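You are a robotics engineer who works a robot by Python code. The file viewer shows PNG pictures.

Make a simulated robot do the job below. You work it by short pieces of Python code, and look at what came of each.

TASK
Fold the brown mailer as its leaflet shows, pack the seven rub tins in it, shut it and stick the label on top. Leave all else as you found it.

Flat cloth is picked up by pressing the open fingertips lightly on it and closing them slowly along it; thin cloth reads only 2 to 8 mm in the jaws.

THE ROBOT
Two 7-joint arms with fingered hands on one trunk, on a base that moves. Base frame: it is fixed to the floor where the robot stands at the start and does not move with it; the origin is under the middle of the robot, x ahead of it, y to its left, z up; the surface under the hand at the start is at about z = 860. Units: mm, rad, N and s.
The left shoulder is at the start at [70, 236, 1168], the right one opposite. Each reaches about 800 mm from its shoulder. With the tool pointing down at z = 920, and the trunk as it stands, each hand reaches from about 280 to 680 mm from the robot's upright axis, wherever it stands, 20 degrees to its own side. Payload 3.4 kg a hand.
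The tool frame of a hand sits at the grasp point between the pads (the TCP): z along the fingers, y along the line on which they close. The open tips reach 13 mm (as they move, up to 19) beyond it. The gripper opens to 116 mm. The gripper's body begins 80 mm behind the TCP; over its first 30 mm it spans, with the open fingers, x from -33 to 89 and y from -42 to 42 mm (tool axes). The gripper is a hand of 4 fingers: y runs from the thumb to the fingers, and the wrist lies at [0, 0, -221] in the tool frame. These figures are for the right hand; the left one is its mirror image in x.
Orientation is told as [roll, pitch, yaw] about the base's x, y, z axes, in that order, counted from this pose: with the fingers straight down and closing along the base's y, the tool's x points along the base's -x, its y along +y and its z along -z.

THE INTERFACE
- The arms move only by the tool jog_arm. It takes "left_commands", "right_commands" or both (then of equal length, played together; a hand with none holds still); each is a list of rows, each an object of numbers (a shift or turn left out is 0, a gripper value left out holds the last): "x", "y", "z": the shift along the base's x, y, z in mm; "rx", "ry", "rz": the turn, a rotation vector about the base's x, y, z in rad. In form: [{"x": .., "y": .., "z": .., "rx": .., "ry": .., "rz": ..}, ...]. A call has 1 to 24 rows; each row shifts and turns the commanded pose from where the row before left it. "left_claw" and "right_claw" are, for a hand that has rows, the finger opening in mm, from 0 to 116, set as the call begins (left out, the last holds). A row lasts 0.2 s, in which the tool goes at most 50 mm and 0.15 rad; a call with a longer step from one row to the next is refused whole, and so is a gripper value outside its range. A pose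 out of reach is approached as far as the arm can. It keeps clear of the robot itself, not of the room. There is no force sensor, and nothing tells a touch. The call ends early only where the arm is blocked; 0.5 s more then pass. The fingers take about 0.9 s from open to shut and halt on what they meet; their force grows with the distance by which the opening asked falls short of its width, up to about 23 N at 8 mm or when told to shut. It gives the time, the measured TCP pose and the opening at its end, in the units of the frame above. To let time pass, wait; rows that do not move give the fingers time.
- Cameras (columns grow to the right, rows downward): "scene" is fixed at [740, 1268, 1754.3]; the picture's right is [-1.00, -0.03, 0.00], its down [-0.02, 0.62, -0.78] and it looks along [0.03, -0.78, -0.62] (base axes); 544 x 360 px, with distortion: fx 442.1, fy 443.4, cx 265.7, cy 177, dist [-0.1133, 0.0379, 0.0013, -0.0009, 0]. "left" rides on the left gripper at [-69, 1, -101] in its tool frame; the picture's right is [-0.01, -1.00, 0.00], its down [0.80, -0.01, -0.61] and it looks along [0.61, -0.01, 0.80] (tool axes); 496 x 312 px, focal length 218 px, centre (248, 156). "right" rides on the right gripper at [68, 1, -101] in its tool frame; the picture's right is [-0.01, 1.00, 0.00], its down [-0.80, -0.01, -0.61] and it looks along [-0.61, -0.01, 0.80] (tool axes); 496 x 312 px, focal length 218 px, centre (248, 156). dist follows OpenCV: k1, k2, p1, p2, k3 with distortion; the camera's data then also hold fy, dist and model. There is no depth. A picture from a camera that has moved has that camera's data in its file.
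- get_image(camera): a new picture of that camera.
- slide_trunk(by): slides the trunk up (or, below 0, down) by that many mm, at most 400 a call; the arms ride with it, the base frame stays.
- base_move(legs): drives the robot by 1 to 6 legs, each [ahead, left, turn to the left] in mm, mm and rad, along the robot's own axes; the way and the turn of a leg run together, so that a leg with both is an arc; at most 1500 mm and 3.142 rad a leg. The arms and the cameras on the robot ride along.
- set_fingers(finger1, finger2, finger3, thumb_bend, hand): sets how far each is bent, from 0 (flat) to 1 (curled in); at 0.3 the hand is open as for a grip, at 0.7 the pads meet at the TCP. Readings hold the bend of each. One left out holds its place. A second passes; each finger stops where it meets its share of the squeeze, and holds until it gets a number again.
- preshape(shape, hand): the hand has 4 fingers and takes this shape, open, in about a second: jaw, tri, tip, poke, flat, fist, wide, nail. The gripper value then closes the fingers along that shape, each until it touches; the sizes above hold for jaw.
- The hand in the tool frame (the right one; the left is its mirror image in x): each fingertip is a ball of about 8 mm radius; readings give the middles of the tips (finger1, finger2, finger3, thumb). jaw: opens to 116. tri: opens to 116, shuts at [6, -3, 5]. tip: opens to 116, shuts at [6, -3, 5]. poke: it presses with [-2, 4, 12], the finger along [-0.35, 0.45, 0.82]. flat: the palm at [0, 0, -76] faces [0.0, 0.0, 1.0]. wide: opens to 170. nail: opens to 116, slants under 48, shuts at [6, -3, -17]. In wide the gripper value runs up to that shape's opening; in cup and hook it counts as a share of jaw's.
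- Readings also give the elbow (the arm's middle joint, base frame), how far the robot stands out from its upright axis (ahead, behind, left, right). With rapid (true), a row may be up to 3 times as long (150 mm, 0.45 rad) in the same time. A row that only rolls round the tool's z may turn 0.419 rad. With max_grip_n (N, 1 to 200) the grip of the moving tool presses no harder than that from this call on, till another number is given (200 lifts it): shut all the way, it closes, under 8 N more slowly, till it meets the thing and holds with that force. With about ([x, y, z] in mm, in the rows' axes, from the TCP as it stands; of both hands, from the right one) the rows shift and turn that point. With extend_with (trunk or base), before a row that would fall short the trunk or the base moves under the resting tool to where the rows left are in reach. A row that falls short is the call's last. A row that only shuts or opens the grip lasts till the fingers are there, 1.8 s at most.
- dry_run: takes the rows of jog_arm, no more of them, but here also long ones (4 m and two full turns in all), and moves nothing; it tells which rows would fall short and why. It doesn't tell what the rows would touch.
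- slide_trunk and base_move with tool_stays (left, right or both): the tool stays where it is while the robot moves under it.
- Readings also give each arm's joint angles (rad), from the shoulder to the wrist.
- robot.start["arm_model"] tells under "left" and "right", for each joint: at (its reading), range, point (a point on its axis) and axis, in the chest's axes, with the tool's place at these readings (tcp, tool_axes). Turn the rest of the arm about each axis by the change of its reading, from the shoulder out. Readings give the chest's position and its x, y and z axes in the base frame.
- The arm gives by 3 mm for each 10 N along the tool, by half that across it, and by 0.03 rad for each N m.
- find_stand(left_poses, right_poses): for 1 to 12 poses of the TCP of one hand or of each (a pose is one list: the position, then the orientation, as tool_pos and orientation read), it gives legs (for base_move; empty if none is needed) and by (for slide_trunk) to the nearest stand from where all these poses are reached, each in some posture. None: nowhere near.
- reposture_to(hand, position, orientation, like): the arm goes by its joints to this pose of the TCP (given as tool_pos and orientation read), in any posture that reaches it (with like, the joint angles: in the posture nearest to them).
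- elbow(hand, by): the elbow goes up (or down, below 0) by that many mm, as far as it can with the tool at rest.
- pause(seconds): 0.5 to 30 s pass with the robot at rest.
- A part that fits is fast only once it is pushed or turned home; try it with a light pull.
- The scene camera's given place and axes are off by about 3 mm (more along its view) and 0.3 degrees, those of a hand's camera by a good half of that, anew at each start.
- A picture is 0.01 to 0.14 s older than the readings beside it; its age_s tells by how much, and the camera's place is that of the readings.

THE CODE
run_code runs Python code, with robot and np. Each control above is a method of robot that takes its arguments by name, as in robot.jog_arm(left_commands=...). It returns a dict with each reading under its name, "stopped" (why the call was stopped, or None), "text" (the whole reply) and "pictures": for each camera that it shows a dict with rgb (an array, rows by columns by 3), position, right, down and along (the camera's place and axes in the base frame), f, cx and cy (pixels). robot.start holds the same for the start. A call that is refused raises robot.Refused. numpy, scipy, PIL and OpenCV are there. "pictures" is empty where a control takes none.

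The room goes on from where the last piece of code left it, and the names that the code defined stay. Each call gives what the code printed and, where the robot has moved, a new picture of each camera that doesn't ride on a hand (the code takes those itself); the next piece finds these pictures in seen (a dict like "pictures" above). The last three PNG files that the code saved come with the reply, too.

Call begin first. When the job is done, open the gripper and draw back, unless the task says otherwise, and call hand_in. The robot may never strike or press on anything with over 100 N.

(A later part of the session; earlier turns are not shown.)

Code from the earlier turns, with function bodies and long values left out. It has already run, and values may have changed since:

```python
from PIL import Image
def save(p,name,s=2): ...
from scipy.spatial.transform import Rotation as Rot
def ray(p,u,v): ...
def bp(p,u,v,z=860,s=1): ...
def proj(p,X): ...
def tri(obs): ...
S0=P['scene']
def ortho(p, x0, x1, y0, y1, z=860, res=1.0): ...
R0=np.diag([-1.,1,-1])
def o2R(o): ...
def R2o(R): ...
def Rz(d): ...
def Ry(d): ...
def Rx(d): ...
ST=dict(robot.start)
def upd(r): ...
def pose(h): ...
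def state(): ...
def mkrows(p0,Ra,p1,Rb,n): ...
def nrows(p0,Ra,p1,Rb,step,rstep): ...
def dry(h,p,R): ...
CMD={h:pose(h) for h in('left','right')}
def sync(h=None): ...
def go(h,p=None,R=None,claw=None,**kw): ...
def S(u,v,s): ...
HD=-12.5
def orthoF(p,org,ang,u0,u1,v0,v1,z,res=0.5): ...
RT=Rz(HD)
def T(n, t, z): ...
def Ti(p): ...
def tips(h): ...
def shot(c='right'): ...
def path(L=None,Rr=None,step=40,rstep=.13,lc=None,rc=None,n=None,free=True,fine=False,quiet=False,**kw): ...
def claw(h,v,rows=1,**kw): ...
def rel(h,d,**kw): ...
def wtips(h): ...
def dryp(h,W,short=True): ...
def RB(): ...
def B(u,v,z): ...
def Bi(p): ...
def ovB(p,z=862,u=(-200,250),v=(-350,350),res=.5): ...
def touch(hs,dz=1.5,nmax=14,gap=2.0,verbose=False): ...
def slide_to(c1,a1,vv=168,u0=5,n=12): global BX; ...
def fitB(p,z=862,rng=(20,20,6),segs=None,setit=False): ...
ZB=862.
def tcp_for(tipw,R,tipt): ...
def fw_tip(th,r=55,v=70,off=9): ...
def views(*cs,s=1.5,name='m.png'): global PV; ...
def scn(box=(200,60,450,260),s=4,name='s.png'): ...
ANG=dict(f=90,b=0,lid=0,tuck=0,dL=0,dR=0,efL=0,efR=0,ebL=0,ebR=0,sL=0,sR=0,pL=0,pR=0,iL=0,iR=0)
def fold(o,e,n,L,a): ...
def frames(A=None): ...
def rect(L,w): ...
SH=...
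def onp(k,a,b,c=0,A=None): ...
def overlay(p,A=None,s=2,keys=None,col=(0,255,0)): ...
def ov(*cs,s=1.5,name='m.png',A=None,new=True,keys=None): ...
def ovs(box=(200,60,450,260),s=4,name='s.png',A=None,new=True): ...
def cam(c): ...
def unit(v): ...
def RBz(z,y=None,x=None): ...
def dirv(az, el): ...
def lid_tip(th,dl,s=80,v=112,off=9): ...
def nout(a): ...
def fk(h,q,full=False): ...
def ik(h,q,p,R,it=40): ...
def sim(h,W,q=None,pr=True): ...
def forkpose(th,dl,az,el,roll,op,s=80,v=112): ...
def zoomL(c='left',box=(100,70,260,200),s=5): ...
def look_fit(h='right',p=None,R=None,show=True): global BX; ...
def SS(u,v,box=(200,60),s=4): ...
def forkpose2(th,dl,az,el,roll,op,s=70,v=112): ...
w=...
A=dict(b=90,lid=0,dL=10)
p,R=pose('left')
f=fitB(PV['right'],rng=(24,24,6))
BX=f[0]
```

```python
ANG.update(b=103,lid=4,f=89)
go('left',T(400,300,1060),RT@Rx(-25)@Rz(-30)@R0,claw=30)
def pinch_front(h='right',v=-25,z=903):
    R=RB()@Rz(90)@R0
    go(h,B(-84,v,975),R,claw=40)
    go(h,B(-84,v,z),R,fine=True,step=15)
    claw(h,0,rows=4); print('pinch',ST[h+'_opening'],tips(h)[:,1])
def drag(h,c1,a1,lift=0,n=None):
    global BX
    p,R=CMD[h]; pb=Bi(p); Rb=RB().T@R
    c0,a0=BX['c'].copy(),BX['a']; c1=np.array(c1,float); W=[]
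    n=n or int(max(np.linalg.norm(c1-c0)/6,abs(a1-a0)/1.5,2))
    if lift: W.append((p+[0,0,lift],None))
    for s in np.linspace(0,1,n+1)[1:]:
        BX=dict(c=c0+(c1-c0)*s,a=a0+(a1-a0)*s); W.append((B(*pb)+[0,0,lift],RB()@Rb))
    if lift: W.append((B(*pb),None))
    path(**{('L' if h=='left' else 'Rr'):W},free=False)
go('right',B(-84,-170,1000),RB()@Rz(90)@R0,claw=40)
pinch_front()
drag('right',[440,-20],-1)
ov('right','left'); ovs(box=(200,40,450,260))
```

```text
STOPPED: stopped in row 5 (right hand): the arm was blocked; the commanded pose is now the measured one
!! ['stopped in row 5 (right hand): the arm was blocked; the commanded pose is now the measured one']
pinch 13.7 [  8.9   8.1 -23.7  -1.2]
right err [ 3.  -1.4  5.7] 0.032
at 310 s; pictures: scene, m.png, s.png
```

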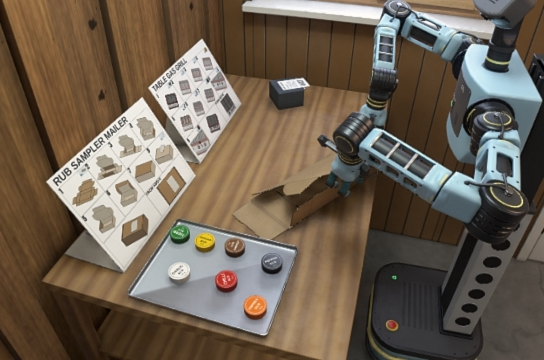

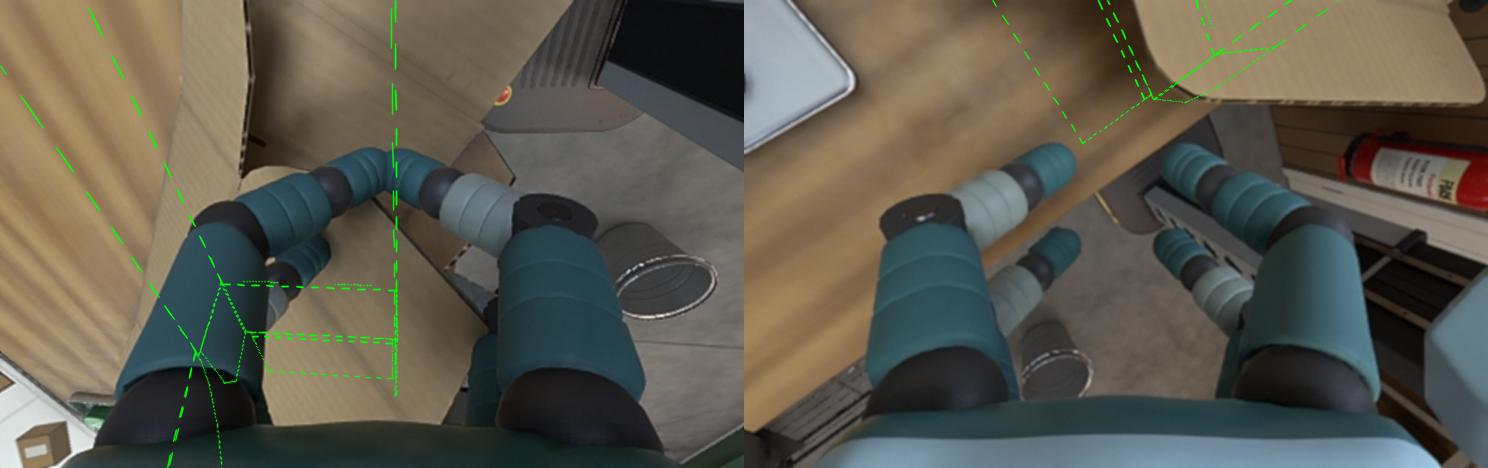

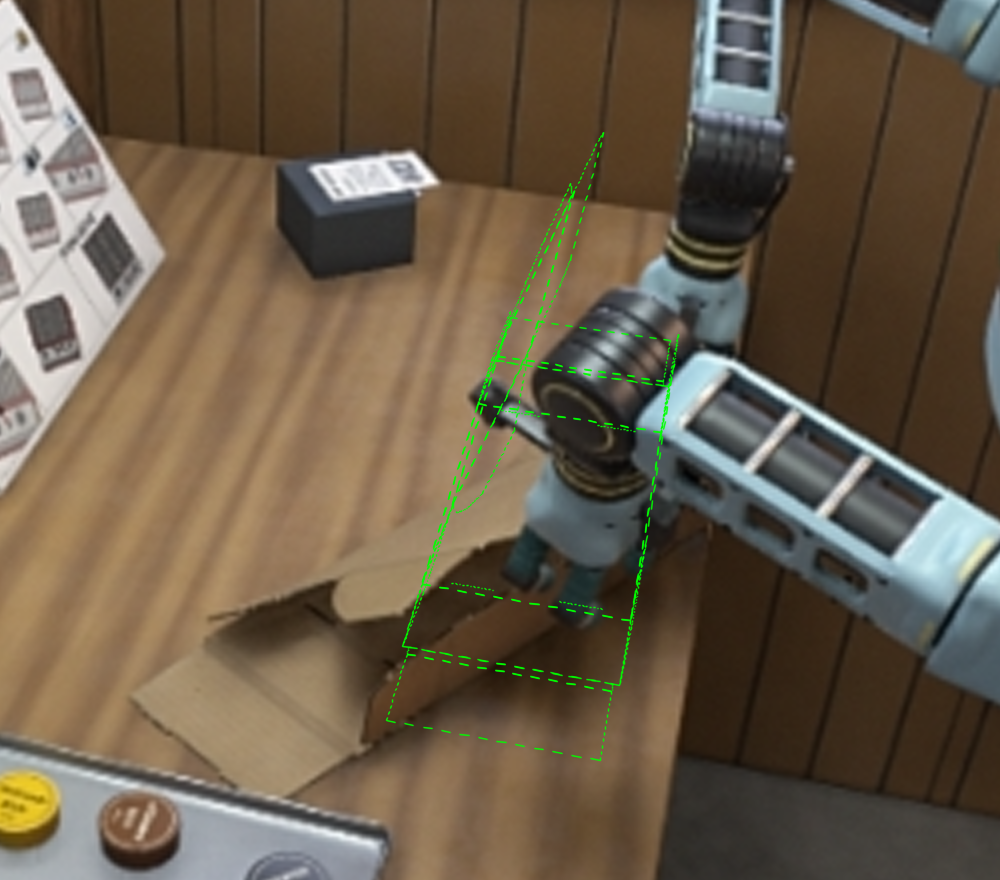

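```python
class Blocked(Exception): pass
_path0=path
def path(*a,**k):
    r=_path0(*a,**k)
    if r is not None and r.get('bad'): raise Blocked('move ended early')
    return r
go('left',T(330,380,1130),RT@Rx(-15)@Rz(30)@R0,step=25)
ps=cam('scene'); PV['scene']=ps
Image.fromarray(np.hstack([orthoF(ps,(109.8,207),HD,250,950,-350,700,862,res=1),])).save('o.png')
S0c=dict(S0); S0c['cx']-=2; S0c['cy']-=2.6
Image.fromarray(np.hstack([orthoF(S0c,(109.8,207),HD,450,950,250,700,880,res=.75),orthoF(ps,(109.8,207),HD,450,950,250,700,880,res=.75)])).save('o2.png')
scn(box=(200,80,420,260),s=5); state(); print(tips('right'))
```

```text
left [ 515.7  507.3 1128.4] [-13.2   7.   16.6] open 30.2 q [1.51, 1.74, -1.06, 2.05, -1.09, 1.86, -0.6] elb [277.1, 692.3, 1219.1]
right [454.1  88.9 961.3] [-5.2 -1.3 74.4] open 13.6 q [1.87, 0.47, -1.92, 2.14, -1.55, 1.24, 1.69] elb [348.8, -192.7, 1271.9]
t 312.5 base [117.7, 206.4, -0.221] chest [115.7, 207.1, 1207.1]
[[ 19.2   8.9   1.1]
 [-18.5   5.1  -2.7]
 [-18.2 -25.    3. ]
 [ 19.4  -1.2   1.1]]
at 312 s; pictures: scene, o.png, o2.png, s.png
```

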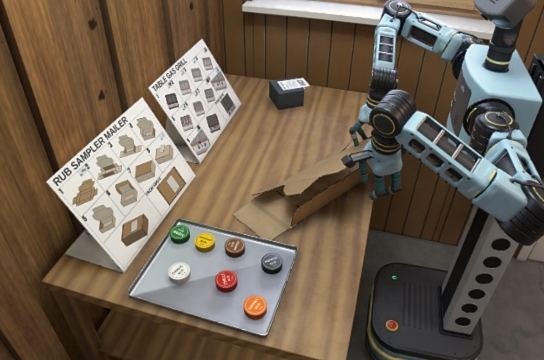

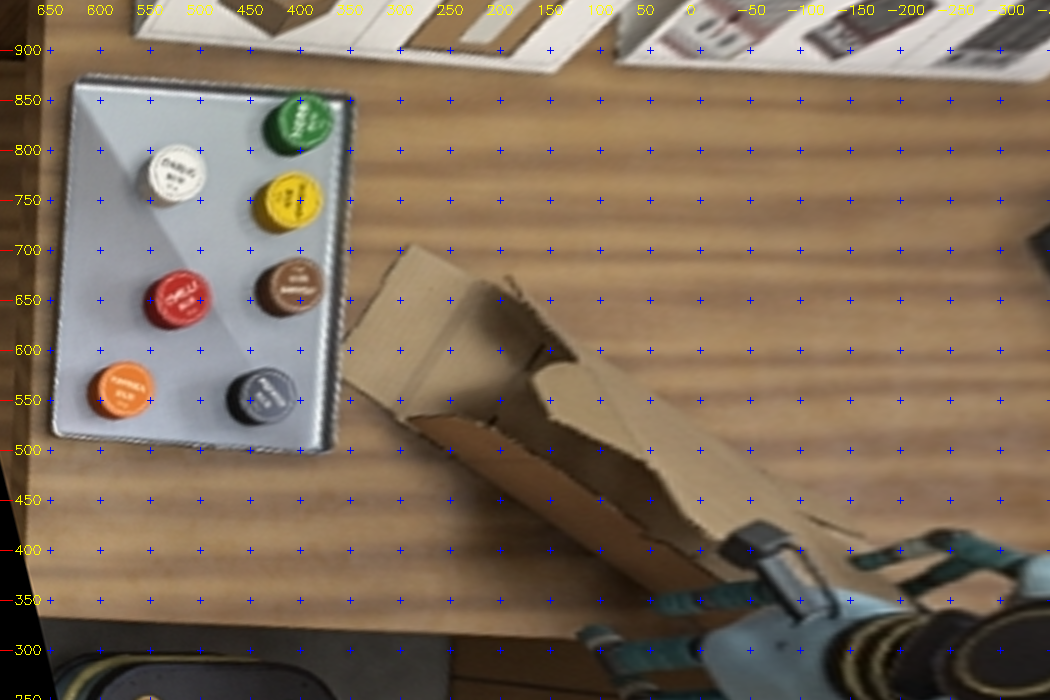

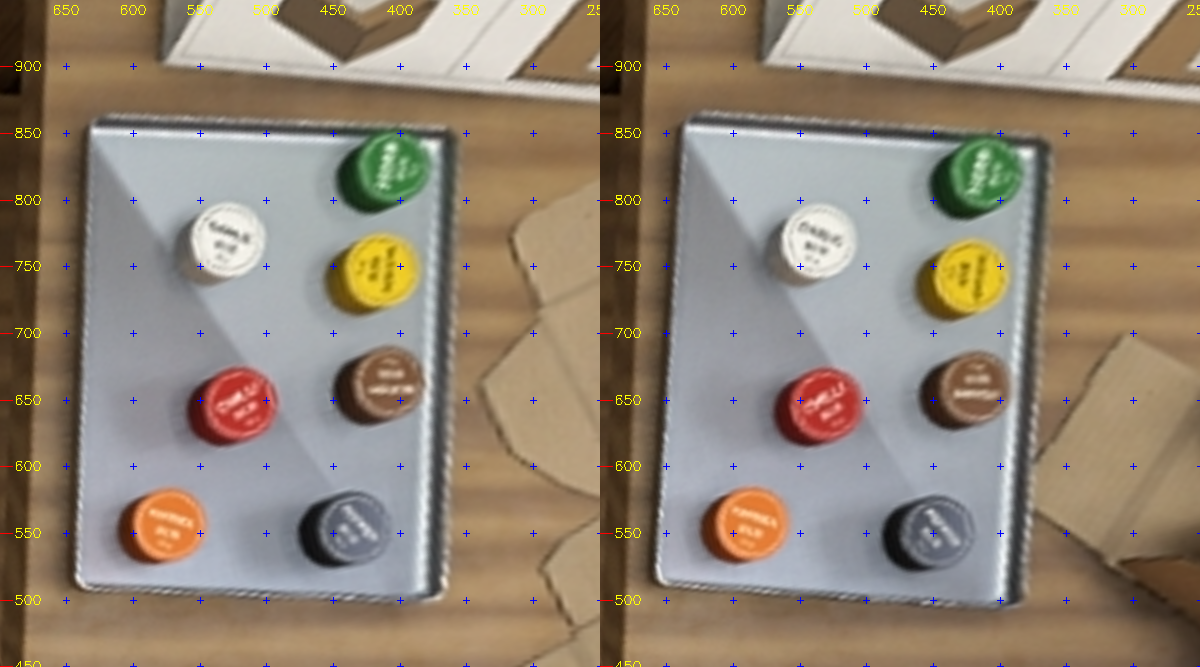

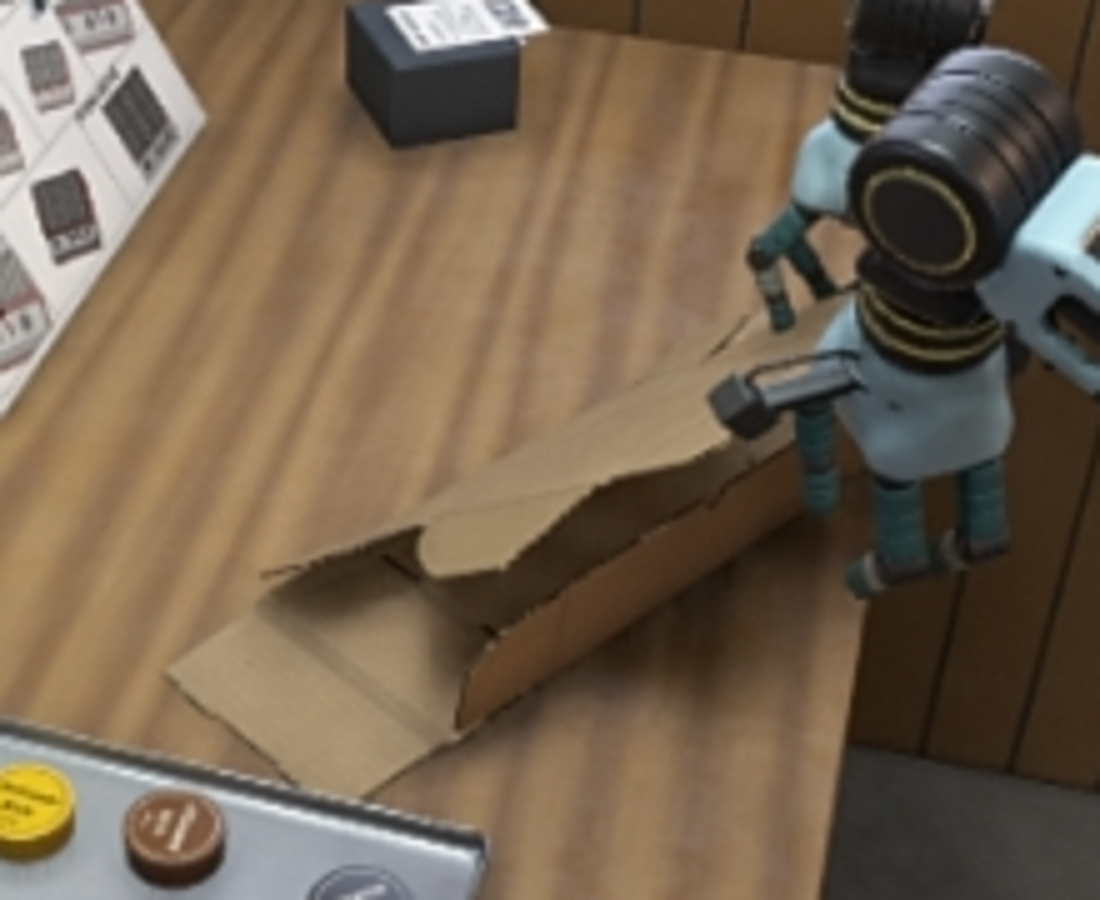

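```python
BX=dict(c=np.array([484.,82.]),a=-34.4)
sync(); print(Bi(pose('right')[0]))
W=[(B(-25,-170,980),None),(B(10,-172,1003),None),(B(60,-175,1020),None),(B(130,-180,1025),None)]
print(dryp('right',W))
path(Rr=W[:2],step=8); views('right',name='m1.png')
path(Rr=W[2:],step=10)
ov('right'); ovs(box=(200,40,450,260))
```

```text
[ -31.5 -170.4  961.3]
every row is in reach
right err [-3.8  2.1 -5.4] 0.048
right err [-1.1 -1.9 -3.7] 0.004
at 319 s; pictures: scene, m1.png, m.png, s.png
```

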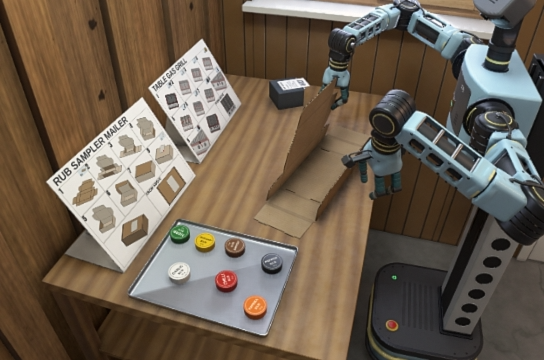

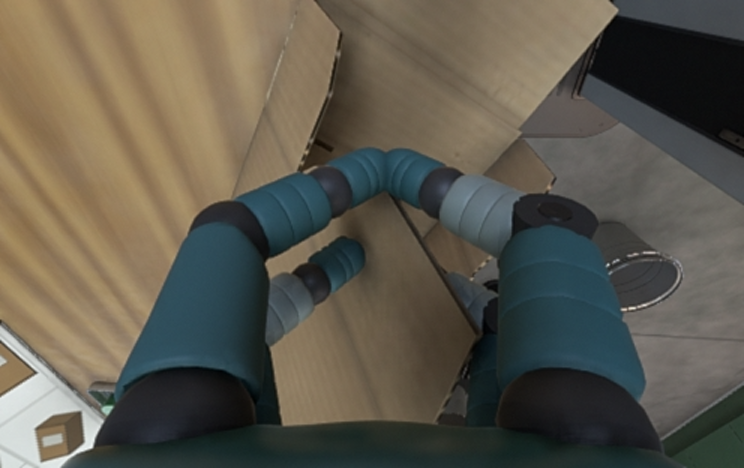

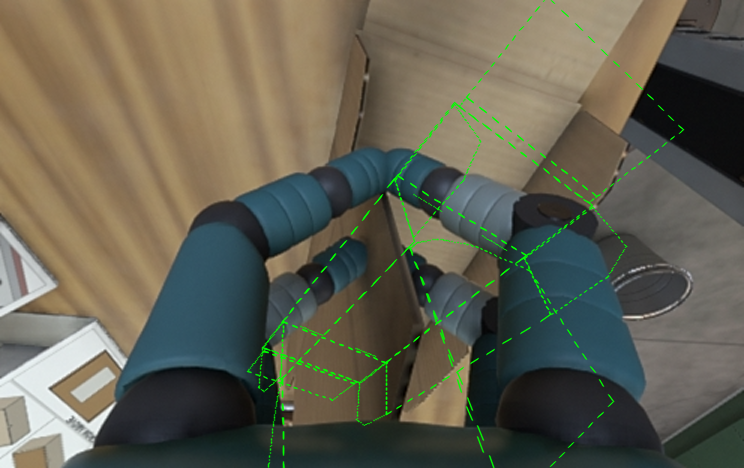

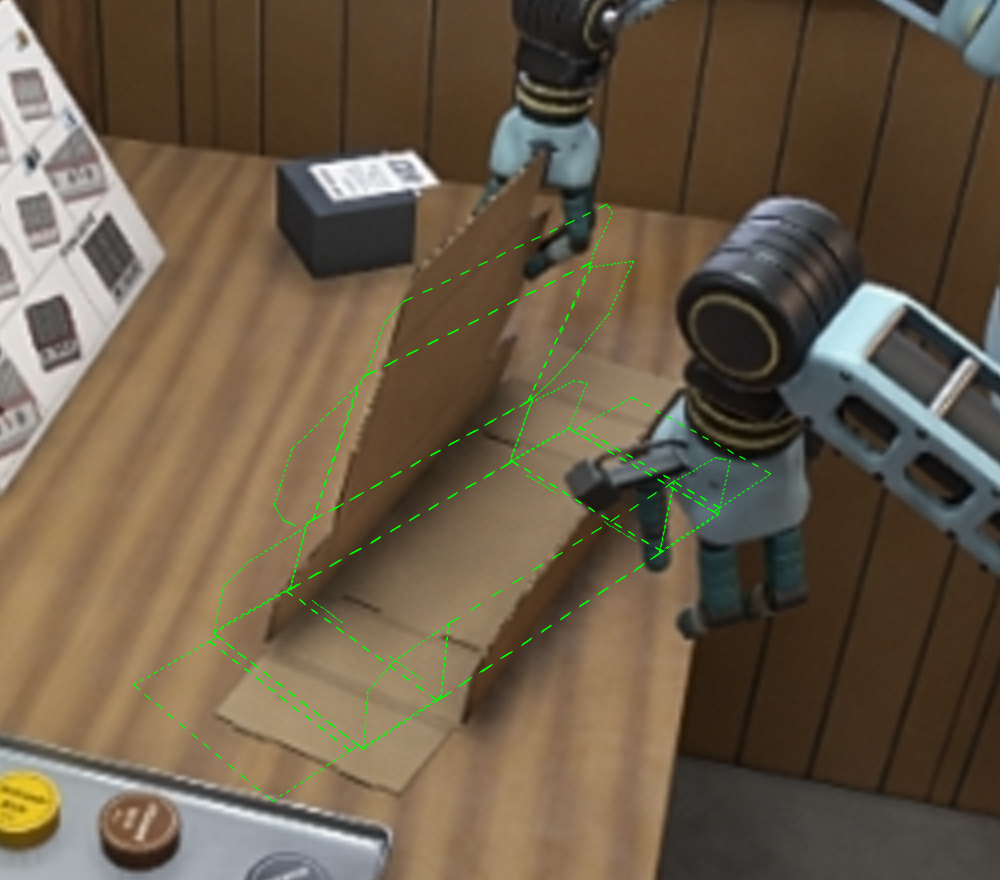

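```python
p,R=pose('right')
go('right',p+RT@np.array([-22,8,-6]),step=6)
claw('right',90,rows=4)
views('right',name='m1.png')
p,R=pose('right')
go('right',p+RT@np.array([-20,-110,10]),step=12)
views('right'); scn(box=(200,40,450,260))
print(Ti(pose('right')[0]))
```

```text
[ 447.9 -243.6 1025.2]
at 326 s; pictures: scene, m1.png, m.png, s.png
```

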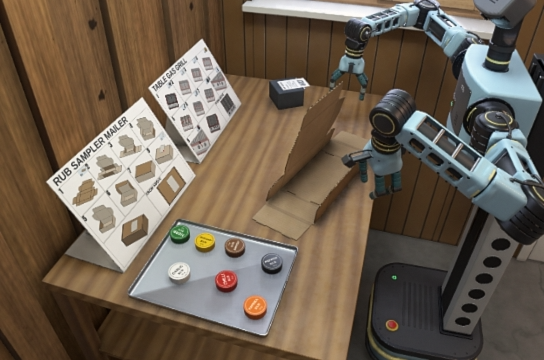

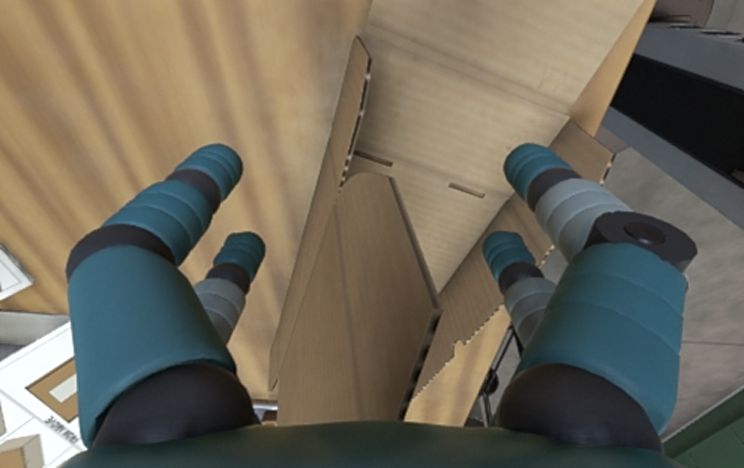

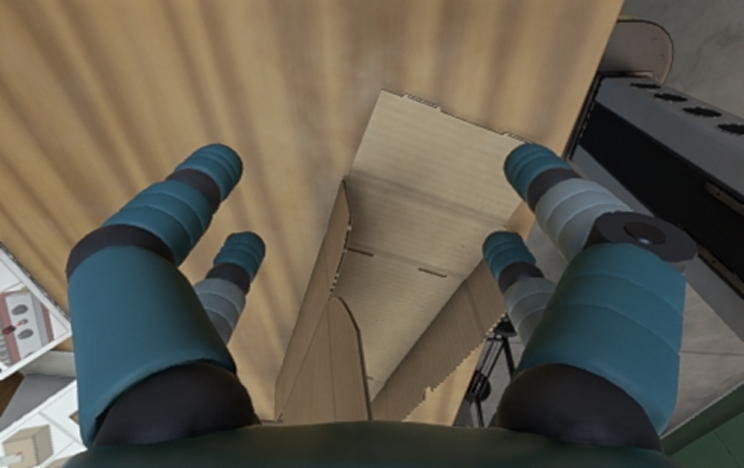

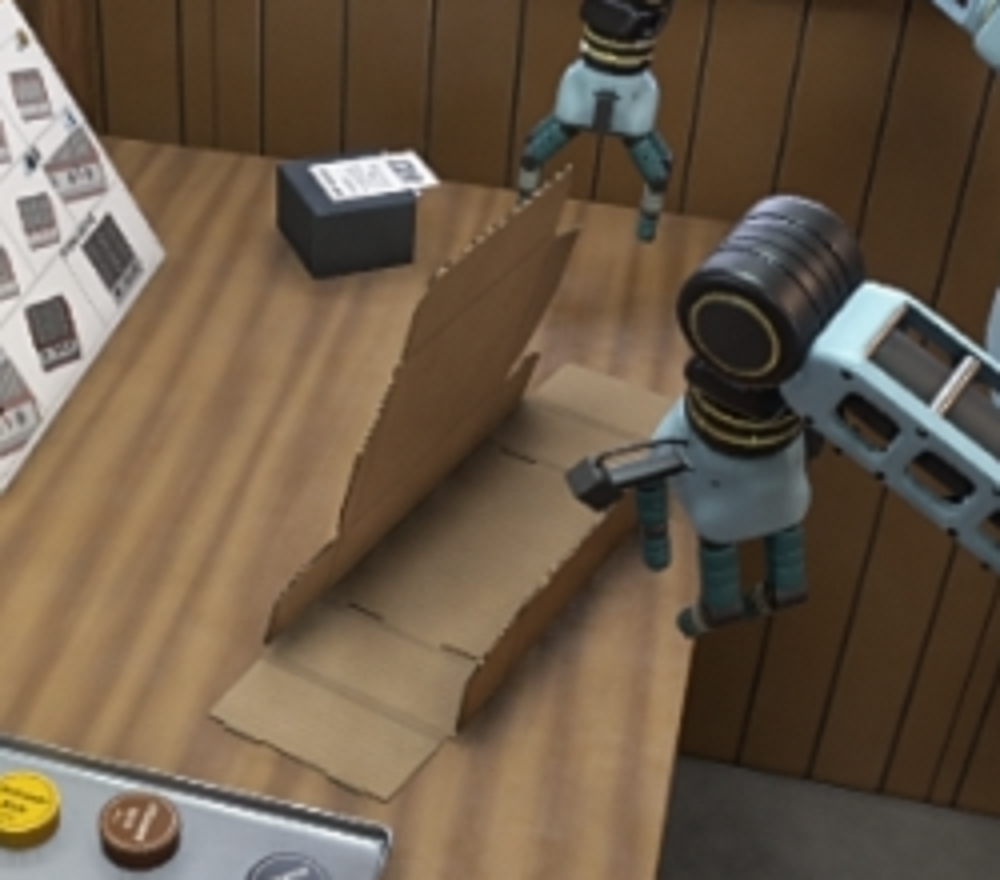

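```python
def hand_spheres(h,op):
    sx=1 if h=='right' else -1; Sp=[]
    ty=op/2+8 if op>6 else 6+op/3
    for sy,nm in((1,'F'),(-1,'T')):
        b=np.array([30.,-92]); t=np.array([ty,5.]); d=t-b; L=np.linalg.norm(d); k=(b+t)/2+np.array([d[1],-d[0]])/L*np.sqrt(max(55**2-L*L/4,0))
        for x in(19,-19):
            tag=nm+('c' if x*sx>0 else 'n')
            Sp.append(('tip'+tag,x,sy*t[0],t[1],8))
            for s in(.2,.4,.6,.8): q=t+(k-t)*s; Sp.append(('dist'+tag,x,sy*q[0],q[1],9))
            for s in(0,.25,.5,.75,1): q=k+(b-k)*s; Sp.append(('prox'+tag,x,sy*q[0],q[1],12))
    for x in(-18,0,18):
        for y in(-27,-9,9,27):
            for z in(-94,-112): Sp.append(('body',x,y,z,17))
    for z in(-135,-155,-175): Sp.append(('neck',0,0,z,36))
    Sp.append(('wrist',0,0,-221,56))
    Sp+= [('cam',sx*72,0,-105,19),('cam',sx*50,0,-115,12),('cam',sx*60,0,-130,10),('blk',-sx*46,0,-105,14),('blk',-sx*46,0,-125,14)]
    return [s[0] for s in Sp],np.array([s[1:4] for s in Sp],float),np.array([s[4] for s in Sp],float)
def poly_dist(Pb,k,F):
    o,e,w,n=F[k]; D=Pb-o; a=D@e; b=D@w; c=D@n; poly=np.array(SH[k],float); Q=np.stack([a,b],1)
    dm=np.full(len(Q),1e9); cr=[]
    for i in range(len(poly)):
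        p0,p1=poly[i],poly[(i+1)%len(poly)]; d=p1-p0; t=np.clip((Q-p0)@d/(d@d),0,1)
        dm=np.minimum(dm,np.linalg.norm(Q-p0-t[:,None]*d,axis=1)); cr.append(d[0]*(Q-p0)[:,1]-d[1]*(Q-p0)[:,0])
    cr=np.array(cr); inside=(cr>=0).all(0)|(cr<=0).all(0); dm[inside]=0
    return np.hypot(dm,c)-1.5
def clear(h,p,R,op,A=None,F=None,other=None):
    nm,C,r=hand_spheres(h,op); Pw=np.array(p)+C@R.T; Pb=(Pw-T(*BX['c'],0))@RB(); F=F or frames(A); out={}
    for k in SH:
        d=poly_dist(Pb,k,F)-r; i=d.argmin(); out[k]=(d[i],nm[i])
    d=Pw[:,2]-r-859.5; d[Ti(p)[0]+((Pw-p)@RT)[:,0]+r<295]=999; i=d.argmin(); out['table']=(d[i],nm[i])
    oh='left' if h=='right' else 'right'
    po,Ro,oo=other or (*pose(oh),ST[oh+'_opening'])
    n2,C2,r2=hand_spheres(oh,oo); P2=po+C2@Ro.T
    d=np.linalg.norm(Pw[:,None]-P2[None],axis=2)-r[:,None]-r2[None]; i,j=np.unravel_index(d.argmin(),d.shape); out['other']=(d[i,j],nm[i]+'/'+n2[j])
    return out
def check(h,W,op=None,A=None,m=8,start=None,other=None,skip=()):
    op=ST[h+'_opening'] if op is None else op; cur=start or pose(h); ok=True
    for j,(p,R) in enumerate(W):
        p=cur[0] if p is None else np.array(p); R=cur[1] if R is None else R
        n=nrows(*cur,p,R,8,.06); rv=Rot.from_matrix(R@cur[1].T).as_rotvec(); best={}
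        F=frames(A[j] if isinstance(A,list) else A)
        for i in (range(1,n+1) if not isinstance(A,list) else [n]):
            o=clear(h,cur[0]+(p-cur[0])*i/n,Rot.from_rotvec(rv*i/n).as_matrix()@cur[1],op[j] if isinstance(op,list) else op,F=F,other=other)
            for k,v in o.items():
                if k not in best or v[0]<best[k][0]: best[k]=v
        s={k:(int(round(v[0])),v[1]) for k,v in best.items() if v[0]<m and k not in skip}
        if s: print(' ',h,'wp',j,s); ok=False
        cur=(p,R)
    return ok
def safe(h,W,op=None,m=6,A=None,skip=(),step=30,**kw):
    ops=[ST[h+'_opening']] if op is None else [op]
    if not all([check(h,W,o,A=A,m=m,skip=skip) for o in ops]): raise Blocked('clearance')
    t=dryp(h,W)
    if not t.startswith('every'): raise Blocked(t)
    return path(L=W,lc=op,step=step,**kw) if h=='left' else path(Rr=W,rc=op,step=step,**kw)
ps=PV['scene']; bx=(200,40)
a=Ti(bp(ps,*SS(208,711,bx),862)); b=Ti(bp(ps,*SS(388,799,bx),862)); c=Ti(bp(ps,*SS(568,364,bx),862)); print(a,b,c)
ang=np.degrees(np.arctan2(*(a-c)[[0,1]]))*-1; cc=(b+c)/2; BX=dict(c=cc[:2],a=ang); print(BX)
f=fitB(PV['right'],rng=(12,12,4)); print(f)
ANG.update(b=103,lid=4,dL=8,dR=15)
ov('right',s=2,new=False); ovs(box=(200,40,450,260),new=False)
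```

```text
[648.3 289.  862. ] [505.5 341.5 862. ] [ 447.9 -236.3  862. ]
{'c': array([476.7,  52.6]), 'a': np.float64(-20.879331451641963)}
({'c': array([479.3,  51.7]), 'a': np.float64(-20.716750327028993)}, np.float64(1.008), np.float64(17.3))
at 326 s; pictures: m.png, s.png
```

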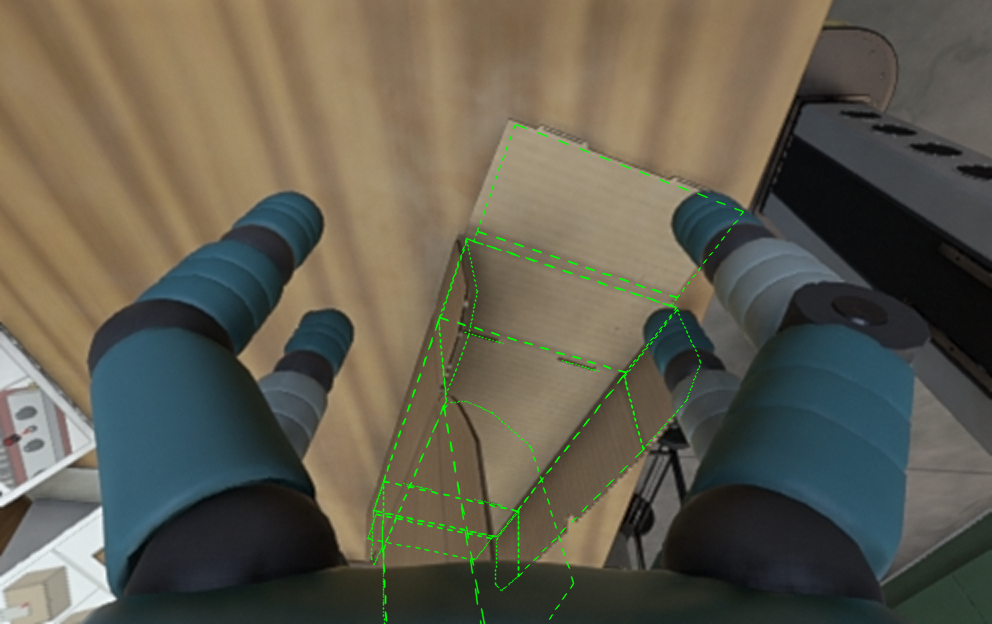

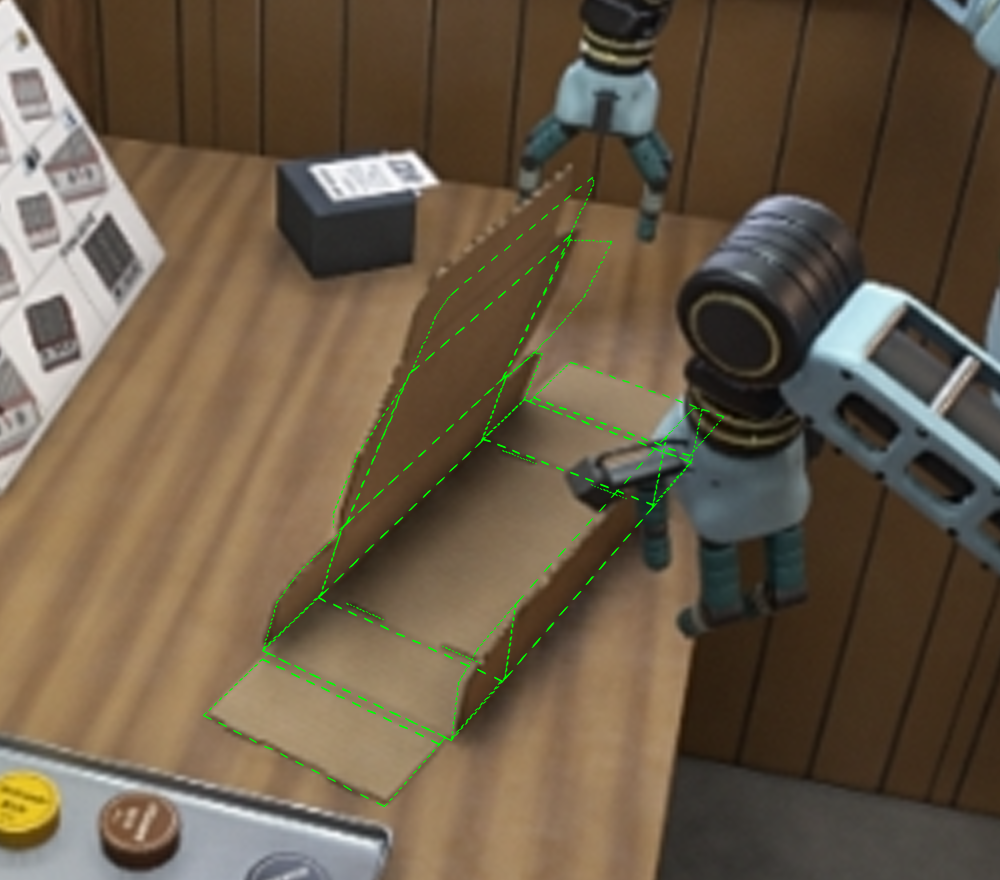

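```python
BX=dict(c=np.array([478.5,52.]),a=-20.7); ANG.update(b=102,lid=0,dL=5,dR=0,f=88)
R=RB()@Rz(90)@R0
safe('right',[(B(-100,-260,1010),R),(B(-100,-25,985),R),(B(-85,-25,975),R)],op=40,m=12)
ov('right',s=1.5,name='m1.png')
safe('right',[(B(-84,-25,903),R)],m=5,step=15,fine=True)
ov('right',s=1.5)
```

```text
at 332 s; pictures: scene, m1.png, m.png
```

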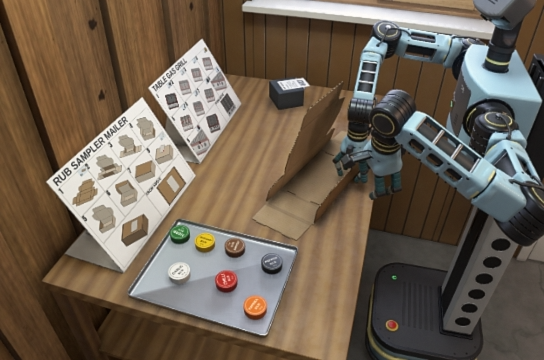

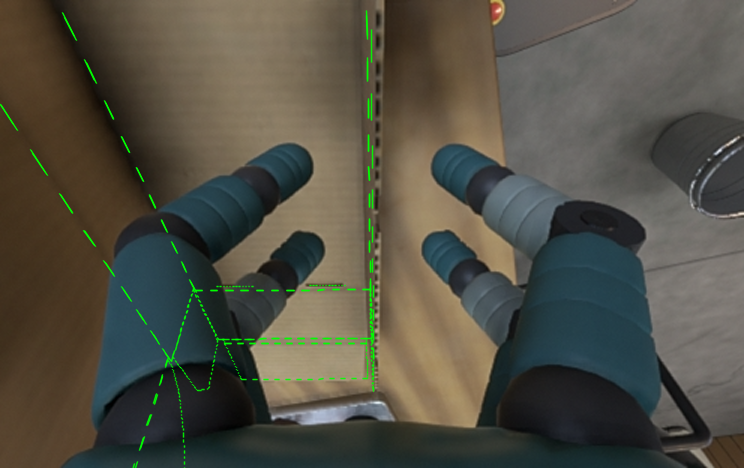

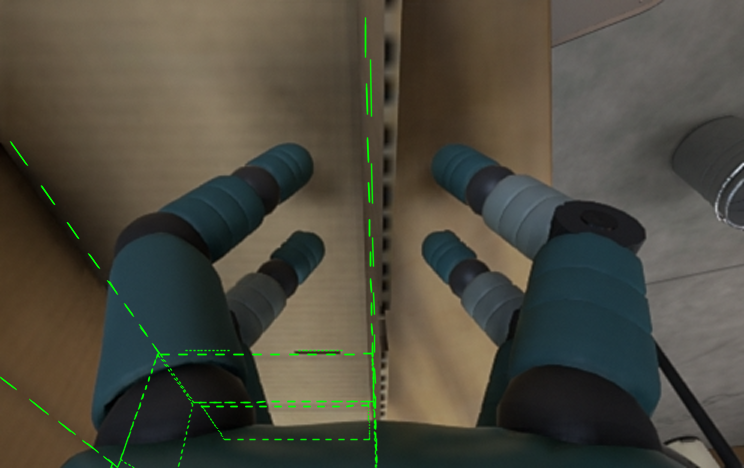

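```python
claw('right',0,rows=4); print('pinch',ST['right_opening'],tips('right')[:,1])
assert abs(tips('right')[:,1]).max()<14
drag('right',[445,-25],0)
ov('right'); ovs(box=(200,40,450,260))
```

```text
pinch 1.3 [ 6.9  6.7 -6.2 -4.7]
at 338 s; pictures: scene, m.png, s.png
```

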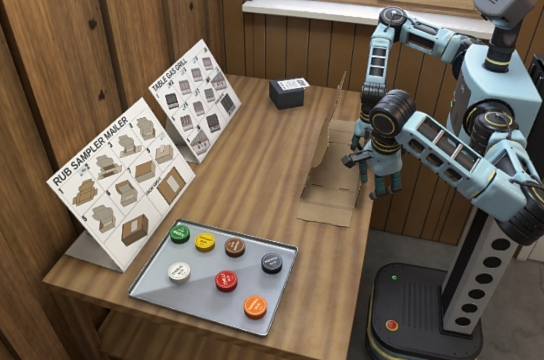

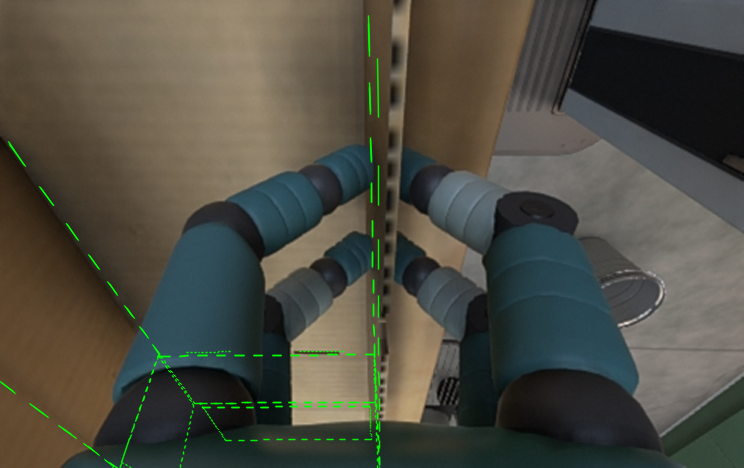

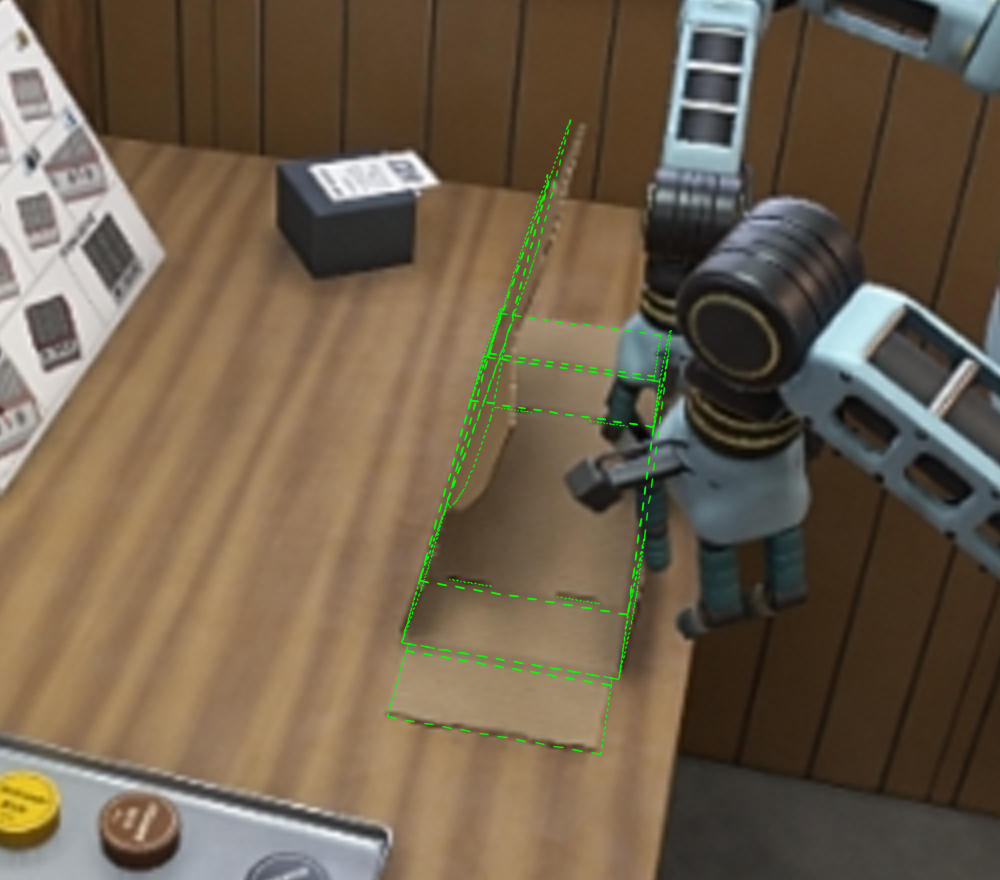

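```python
ANG.update(b=103,lid=1,dL=15,f=86)
def push_lid(phi,d=185,v=65,off=9):
    t=np.radians(phi); return B(82+d*np.cos(t)-off*np.sin(t),v,ZB-1+d*np.sin(t)+off*np.cos(t))
Rp=RBz(dirv(-30,20),x=[0,0,-1]); tc=np.array([0,0,6.])
Wa=[(B(-70,200,1090),Rp),(tcp_for(push_lid(118),Rp,tc),Rp)]
Wp=[(tcp_for(push_lid(f),Rp,tc),Rp) for f in (105,95,85,78,72)]
sim('left',Wa+Wp); print(dryp('left',Wa+Wp)); check('left',Wa,op=0,m=15); check('left',Wp,op=0,A=[dict(b=f,lid=0) for f in (103,95,85,78,72)],m=15,start=Wa[-1])
```

```text
[1.31, 2.57, -1.64, 2.51, -1.35, 0.12, -2.0] err 1.067 elb [-576.  436. 1259.] wr [-288.  478. 1167.]
[1.0, 2.57, -1.39, 2.51, -0.4, -0.48, -2.87] err 1.992 elb [-546.  435. 1325.] wr [-274.  476. 1194.]
[1.16, 2.57, -1.3, 2.51, -0.08, -0.49, -3.0] err 2.085 elb [-562.  435. 1298.] wr [-268.  472. 1228.]
[-1.07, 2.44, 0.75, 2.38, -0.05, -0.93, -2.65] err 0.000 elb [-164.  421. 1294.] wr [-128.  172. 1122.]
[-1.08, 2.46, 0.77, 2.26, -0.04, -0.83, -2.65] err 0.000 elb [-161.  417. 1294.] wr [ -96.  172. 1124.]
[-1.1, 2.48, 0.78, 2.17, -0.05, -0.77, -2.63] err 0.000 elb [-156.  412. 1291.] wr [ -73.  172. 1122.]
[-1.12, 2.51, 0.79, 2.09, -0.06, -0.72, -2.62] err 0.000 elb [-151.  406. 1287.] wr [ -55.  172. 1118.]
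left hand would fall short: row 1, 2, 3, 4, 5, 6, 7, 8 (row 1: joint 4 at its end (1 is at the shoulder); short by 27.0 mm and 0.209 rad; another posture of the arm reaches the last pose; with extend_with the robot looks for a place from which the rows are in reach)
  left wp 1 {'other': (11, 'proxTn/blk')}
  left wp 0 {'lid': (-6, 'tipFc'), 'tuck': (11, 'proxFc'), 'dL': (5, 'proxFc')}
  left wp 1 {'lid': (-9, 'tipFc'), 'tuck': (9, 'proxFc'), 'dL': (3, 'proxFc')}
  left wp 2 {'lid': (-7, 'tipFc'), 'tuck': (15, 'proxFc'), 'dL': (9, 'proxFc')}
  left wp 3 {'lid': (-4, 'tipFc'), 'dL': (12, 'proxFc')}
  left wp 4 {'lid': (-3, 'tipFn'), 'dL': (13, 'proxFn')}
at 338 s; pictures: scene
```

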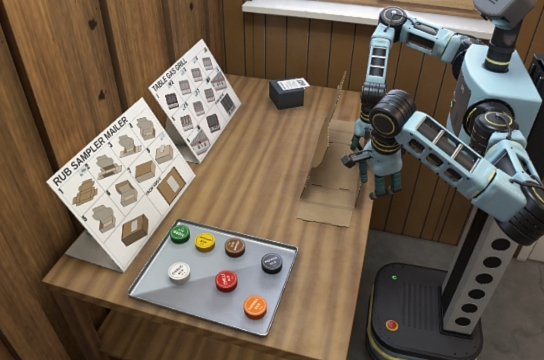

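```python
upd(robot.base_move(legs=[[-50,0,0]],tool_stays='right')); sync(); state()
Rp=RBz(dirv(-50,20),y=[0,0,1]); tc=np.array([19,0,5.])
print(RB().T@Rp@[1,0,0])
Wa=[(B(-20,300,1060),RBz(dirv(-55,45),y=[0,0,1])),(tcp_for(push_lid(116,165,150),Rp,tc),Rp),(tcp_for(push_lid(114,165,85),Rp,tc),Rp)]
Wp=[(tcp_for(push_lid(f,165,85),Rp,tc),Rp) for f in (105,95,85,78,72)]
sim('left',Wa+Wp); print(dryp('left',Wa+Wp)); check('left',Wa,op=0,m=15); check('left',Wp,op=0,A=[dict(b=f,lid=0) for f in (103,95,85,78,72)],m=15,start=Wa[-1])
```

```text
left [ 464.2  519.3 1129.5] [-13.2   7.2  16.6] open 30.2 q [1.51, 1.74, -1.07, 2.05, -1.09, 1.85, -0.6] elb [224.8, 705.4, 1223.7]
right [448.8  78.7 904.7] [ 0.   0.  77.4] open 1.2 q [1.76, 0.41, -2.02, 1.86, -1.51, 1.16, 1.4] elb [313.5, -168.5, 1245.0]
t 340.5 base [68.5, 217.8, -0.223] chest [66.6, 219.3, 1208.5]
[ 0.8  0.6 -0. ]
[2.63, 1.6, -2.57, 2.05, -1.15, 0.94, -3.0] err 0.752 elb [-397.  536. 1202.] wr [-113.  426. 1224.]
[0.74, 1.32, -1.15, 2.25, -2.23, 0.18, -2.86] err 0.710 elb [-350.  521. 1148.] wr [-150.  301. 1083.]
[0.51, 1.01, -0.88, 2.24, -2.44, 0.46, -2.81] err 0.000 elb [-325.  482. 1074.] wr [-145.  236. 1086.]
[0.67, 1.0, -0.97, 2.16, -2.35, 0.44, -2.82] err 0.000 elb [-304.  479. 1086.] wr [-121.  236. 1096.]
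[0.84, 0.98, -1.1, 2.06, -2.26, 0.4, -2.86] err 0.000 elb [-283.  474. 1101.] wr [ -93.  236. 1102.]
[1.01, 0.94, -1.25, 1.94, -2.15, 0.34, -2.9] err 0.001 elb [-262.  467. 1119.] wr [ -64.  236. 1104.]
[1.14, 0.91, -1.38, 1.85, -2.06, 0.28, -2.94] err 0.001 elb [-247.  461. 1134.] wr [ -44.  236. 1102.]
[1.26, 0.88, -1.53, 1.77, -1.96, 0.2, -2.97] err 0.000 elb [-233.  454. 1150.] wr [ -27.  236. 1098.]
left hand would fall short: row 3, 4 (row 3: joint 7 at its end (1 is at the shoulder); short by 36.0 mm and 0.576 rad; another posture of the arm reaches the last pose; with extend_with the robot looks for a place from which the rows are in reach)
  left wp 1 {'dL': (13, 'distFn')}
  left wp 0 {'lid': (3, 'tipFn'), 'tuck': (11, 'proxFn'), 'dL': (13, 'proxFn')}
  left wp 1 {'lid': (-2, 'tipFn'), 'tuck': (13, 'proxFn'), 'dL': (14, 'proxFn')}
  left wp 2 {'lid': (-1, 'tipFn')}
  left wp 3 {'lid': (-1, 'tipFn')}
  left wp 4 {'lid': (-1, 'tipTn')}
at 340 s; pictures: scene
```

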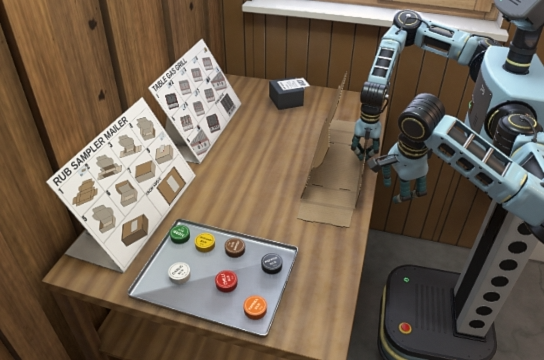

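```python
Wa=[(B(-30,340,1080),RB()@Rx(-20)@Rz(110)@R0),(B(-10,310,1060),RBz(dirv(-55,50),y=[0,0,1]))]+Wa[1:]
sim('left',Wa+Wp); t=dryp('left',Wa+Wp); print(t)
if t.startswith('every'):
    safe('left',Wa,op=0,m=8)
    ovs(box=(200,40,450,260),name='s1.png')
    path(L=Wp,step=8); A=dict(b=72,lid=0); ovs(box=(200,40,450,260),A=A,name='s2.png')
    path(L=Wp[::-1][1:]+Wa[-1:],step=10)
    ovs(box=(200,40,450,260),A=dict(b=90,lid=0))
```

```text
[1.43, 1.24, -1.16, 1.68, -1.27, 1.7, 0.85] err 0.000 elb [-307.  512. 1204.] wr [ -30.  416. 1288.]
[1.27, 1.51, -1.19, 1.96, -1.19, 1.05, 2.55] err 0.000 elb [-376.  534. 1205.] wr [ -92.  427. 1230.]
[0.18, 1.15, -0.52, 2.25, -1.96, 0.38, 3.0] err 0.001 elb [-375.  506. 1090.] wr [-150.  301. 1083.]
[0.14, 0.68, -0.44, 2.24, -2.27, 0.73, 3.0] err 0.001 elb [-366.  425.  993.] wr [-145.  236. 1086.]
[0.24, 0.67, -0.47, 2.16, -2.22, 0.75, 3.0] err 0.000 elb [-343.  421.  998.] wr [-121.  236. 1096.]
[0.37, 0.66, -0.52, 2.06, -2.16, 0.74, 2.98] err 0.000 elb [-318.  419. 1008.] wr [ -93.  236. 1102.]
[0.49, 0.66, -0.6, 1.94, -2.09, 0.7, 2.95] err 0.000 elb [-294.  418. 1021.] wr [ -64.  236. 1104.]
[0.58, 0.66, -0.66, 1.85, -2.03, 0.66, 2.92] err 0.000 elb [-279.  416. 1031.] wr [ -44.  236. 1102.]
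[0.65, 0.66, -0.73, 1.77, -1.97, 0.62, 2.88] err 0.000 elb [-267.  415. 1040.] wr [ -27.  236. 1098.]
every row is in reach
at 356 s; pictures: scene, s1.png, s2.png, s.png
```

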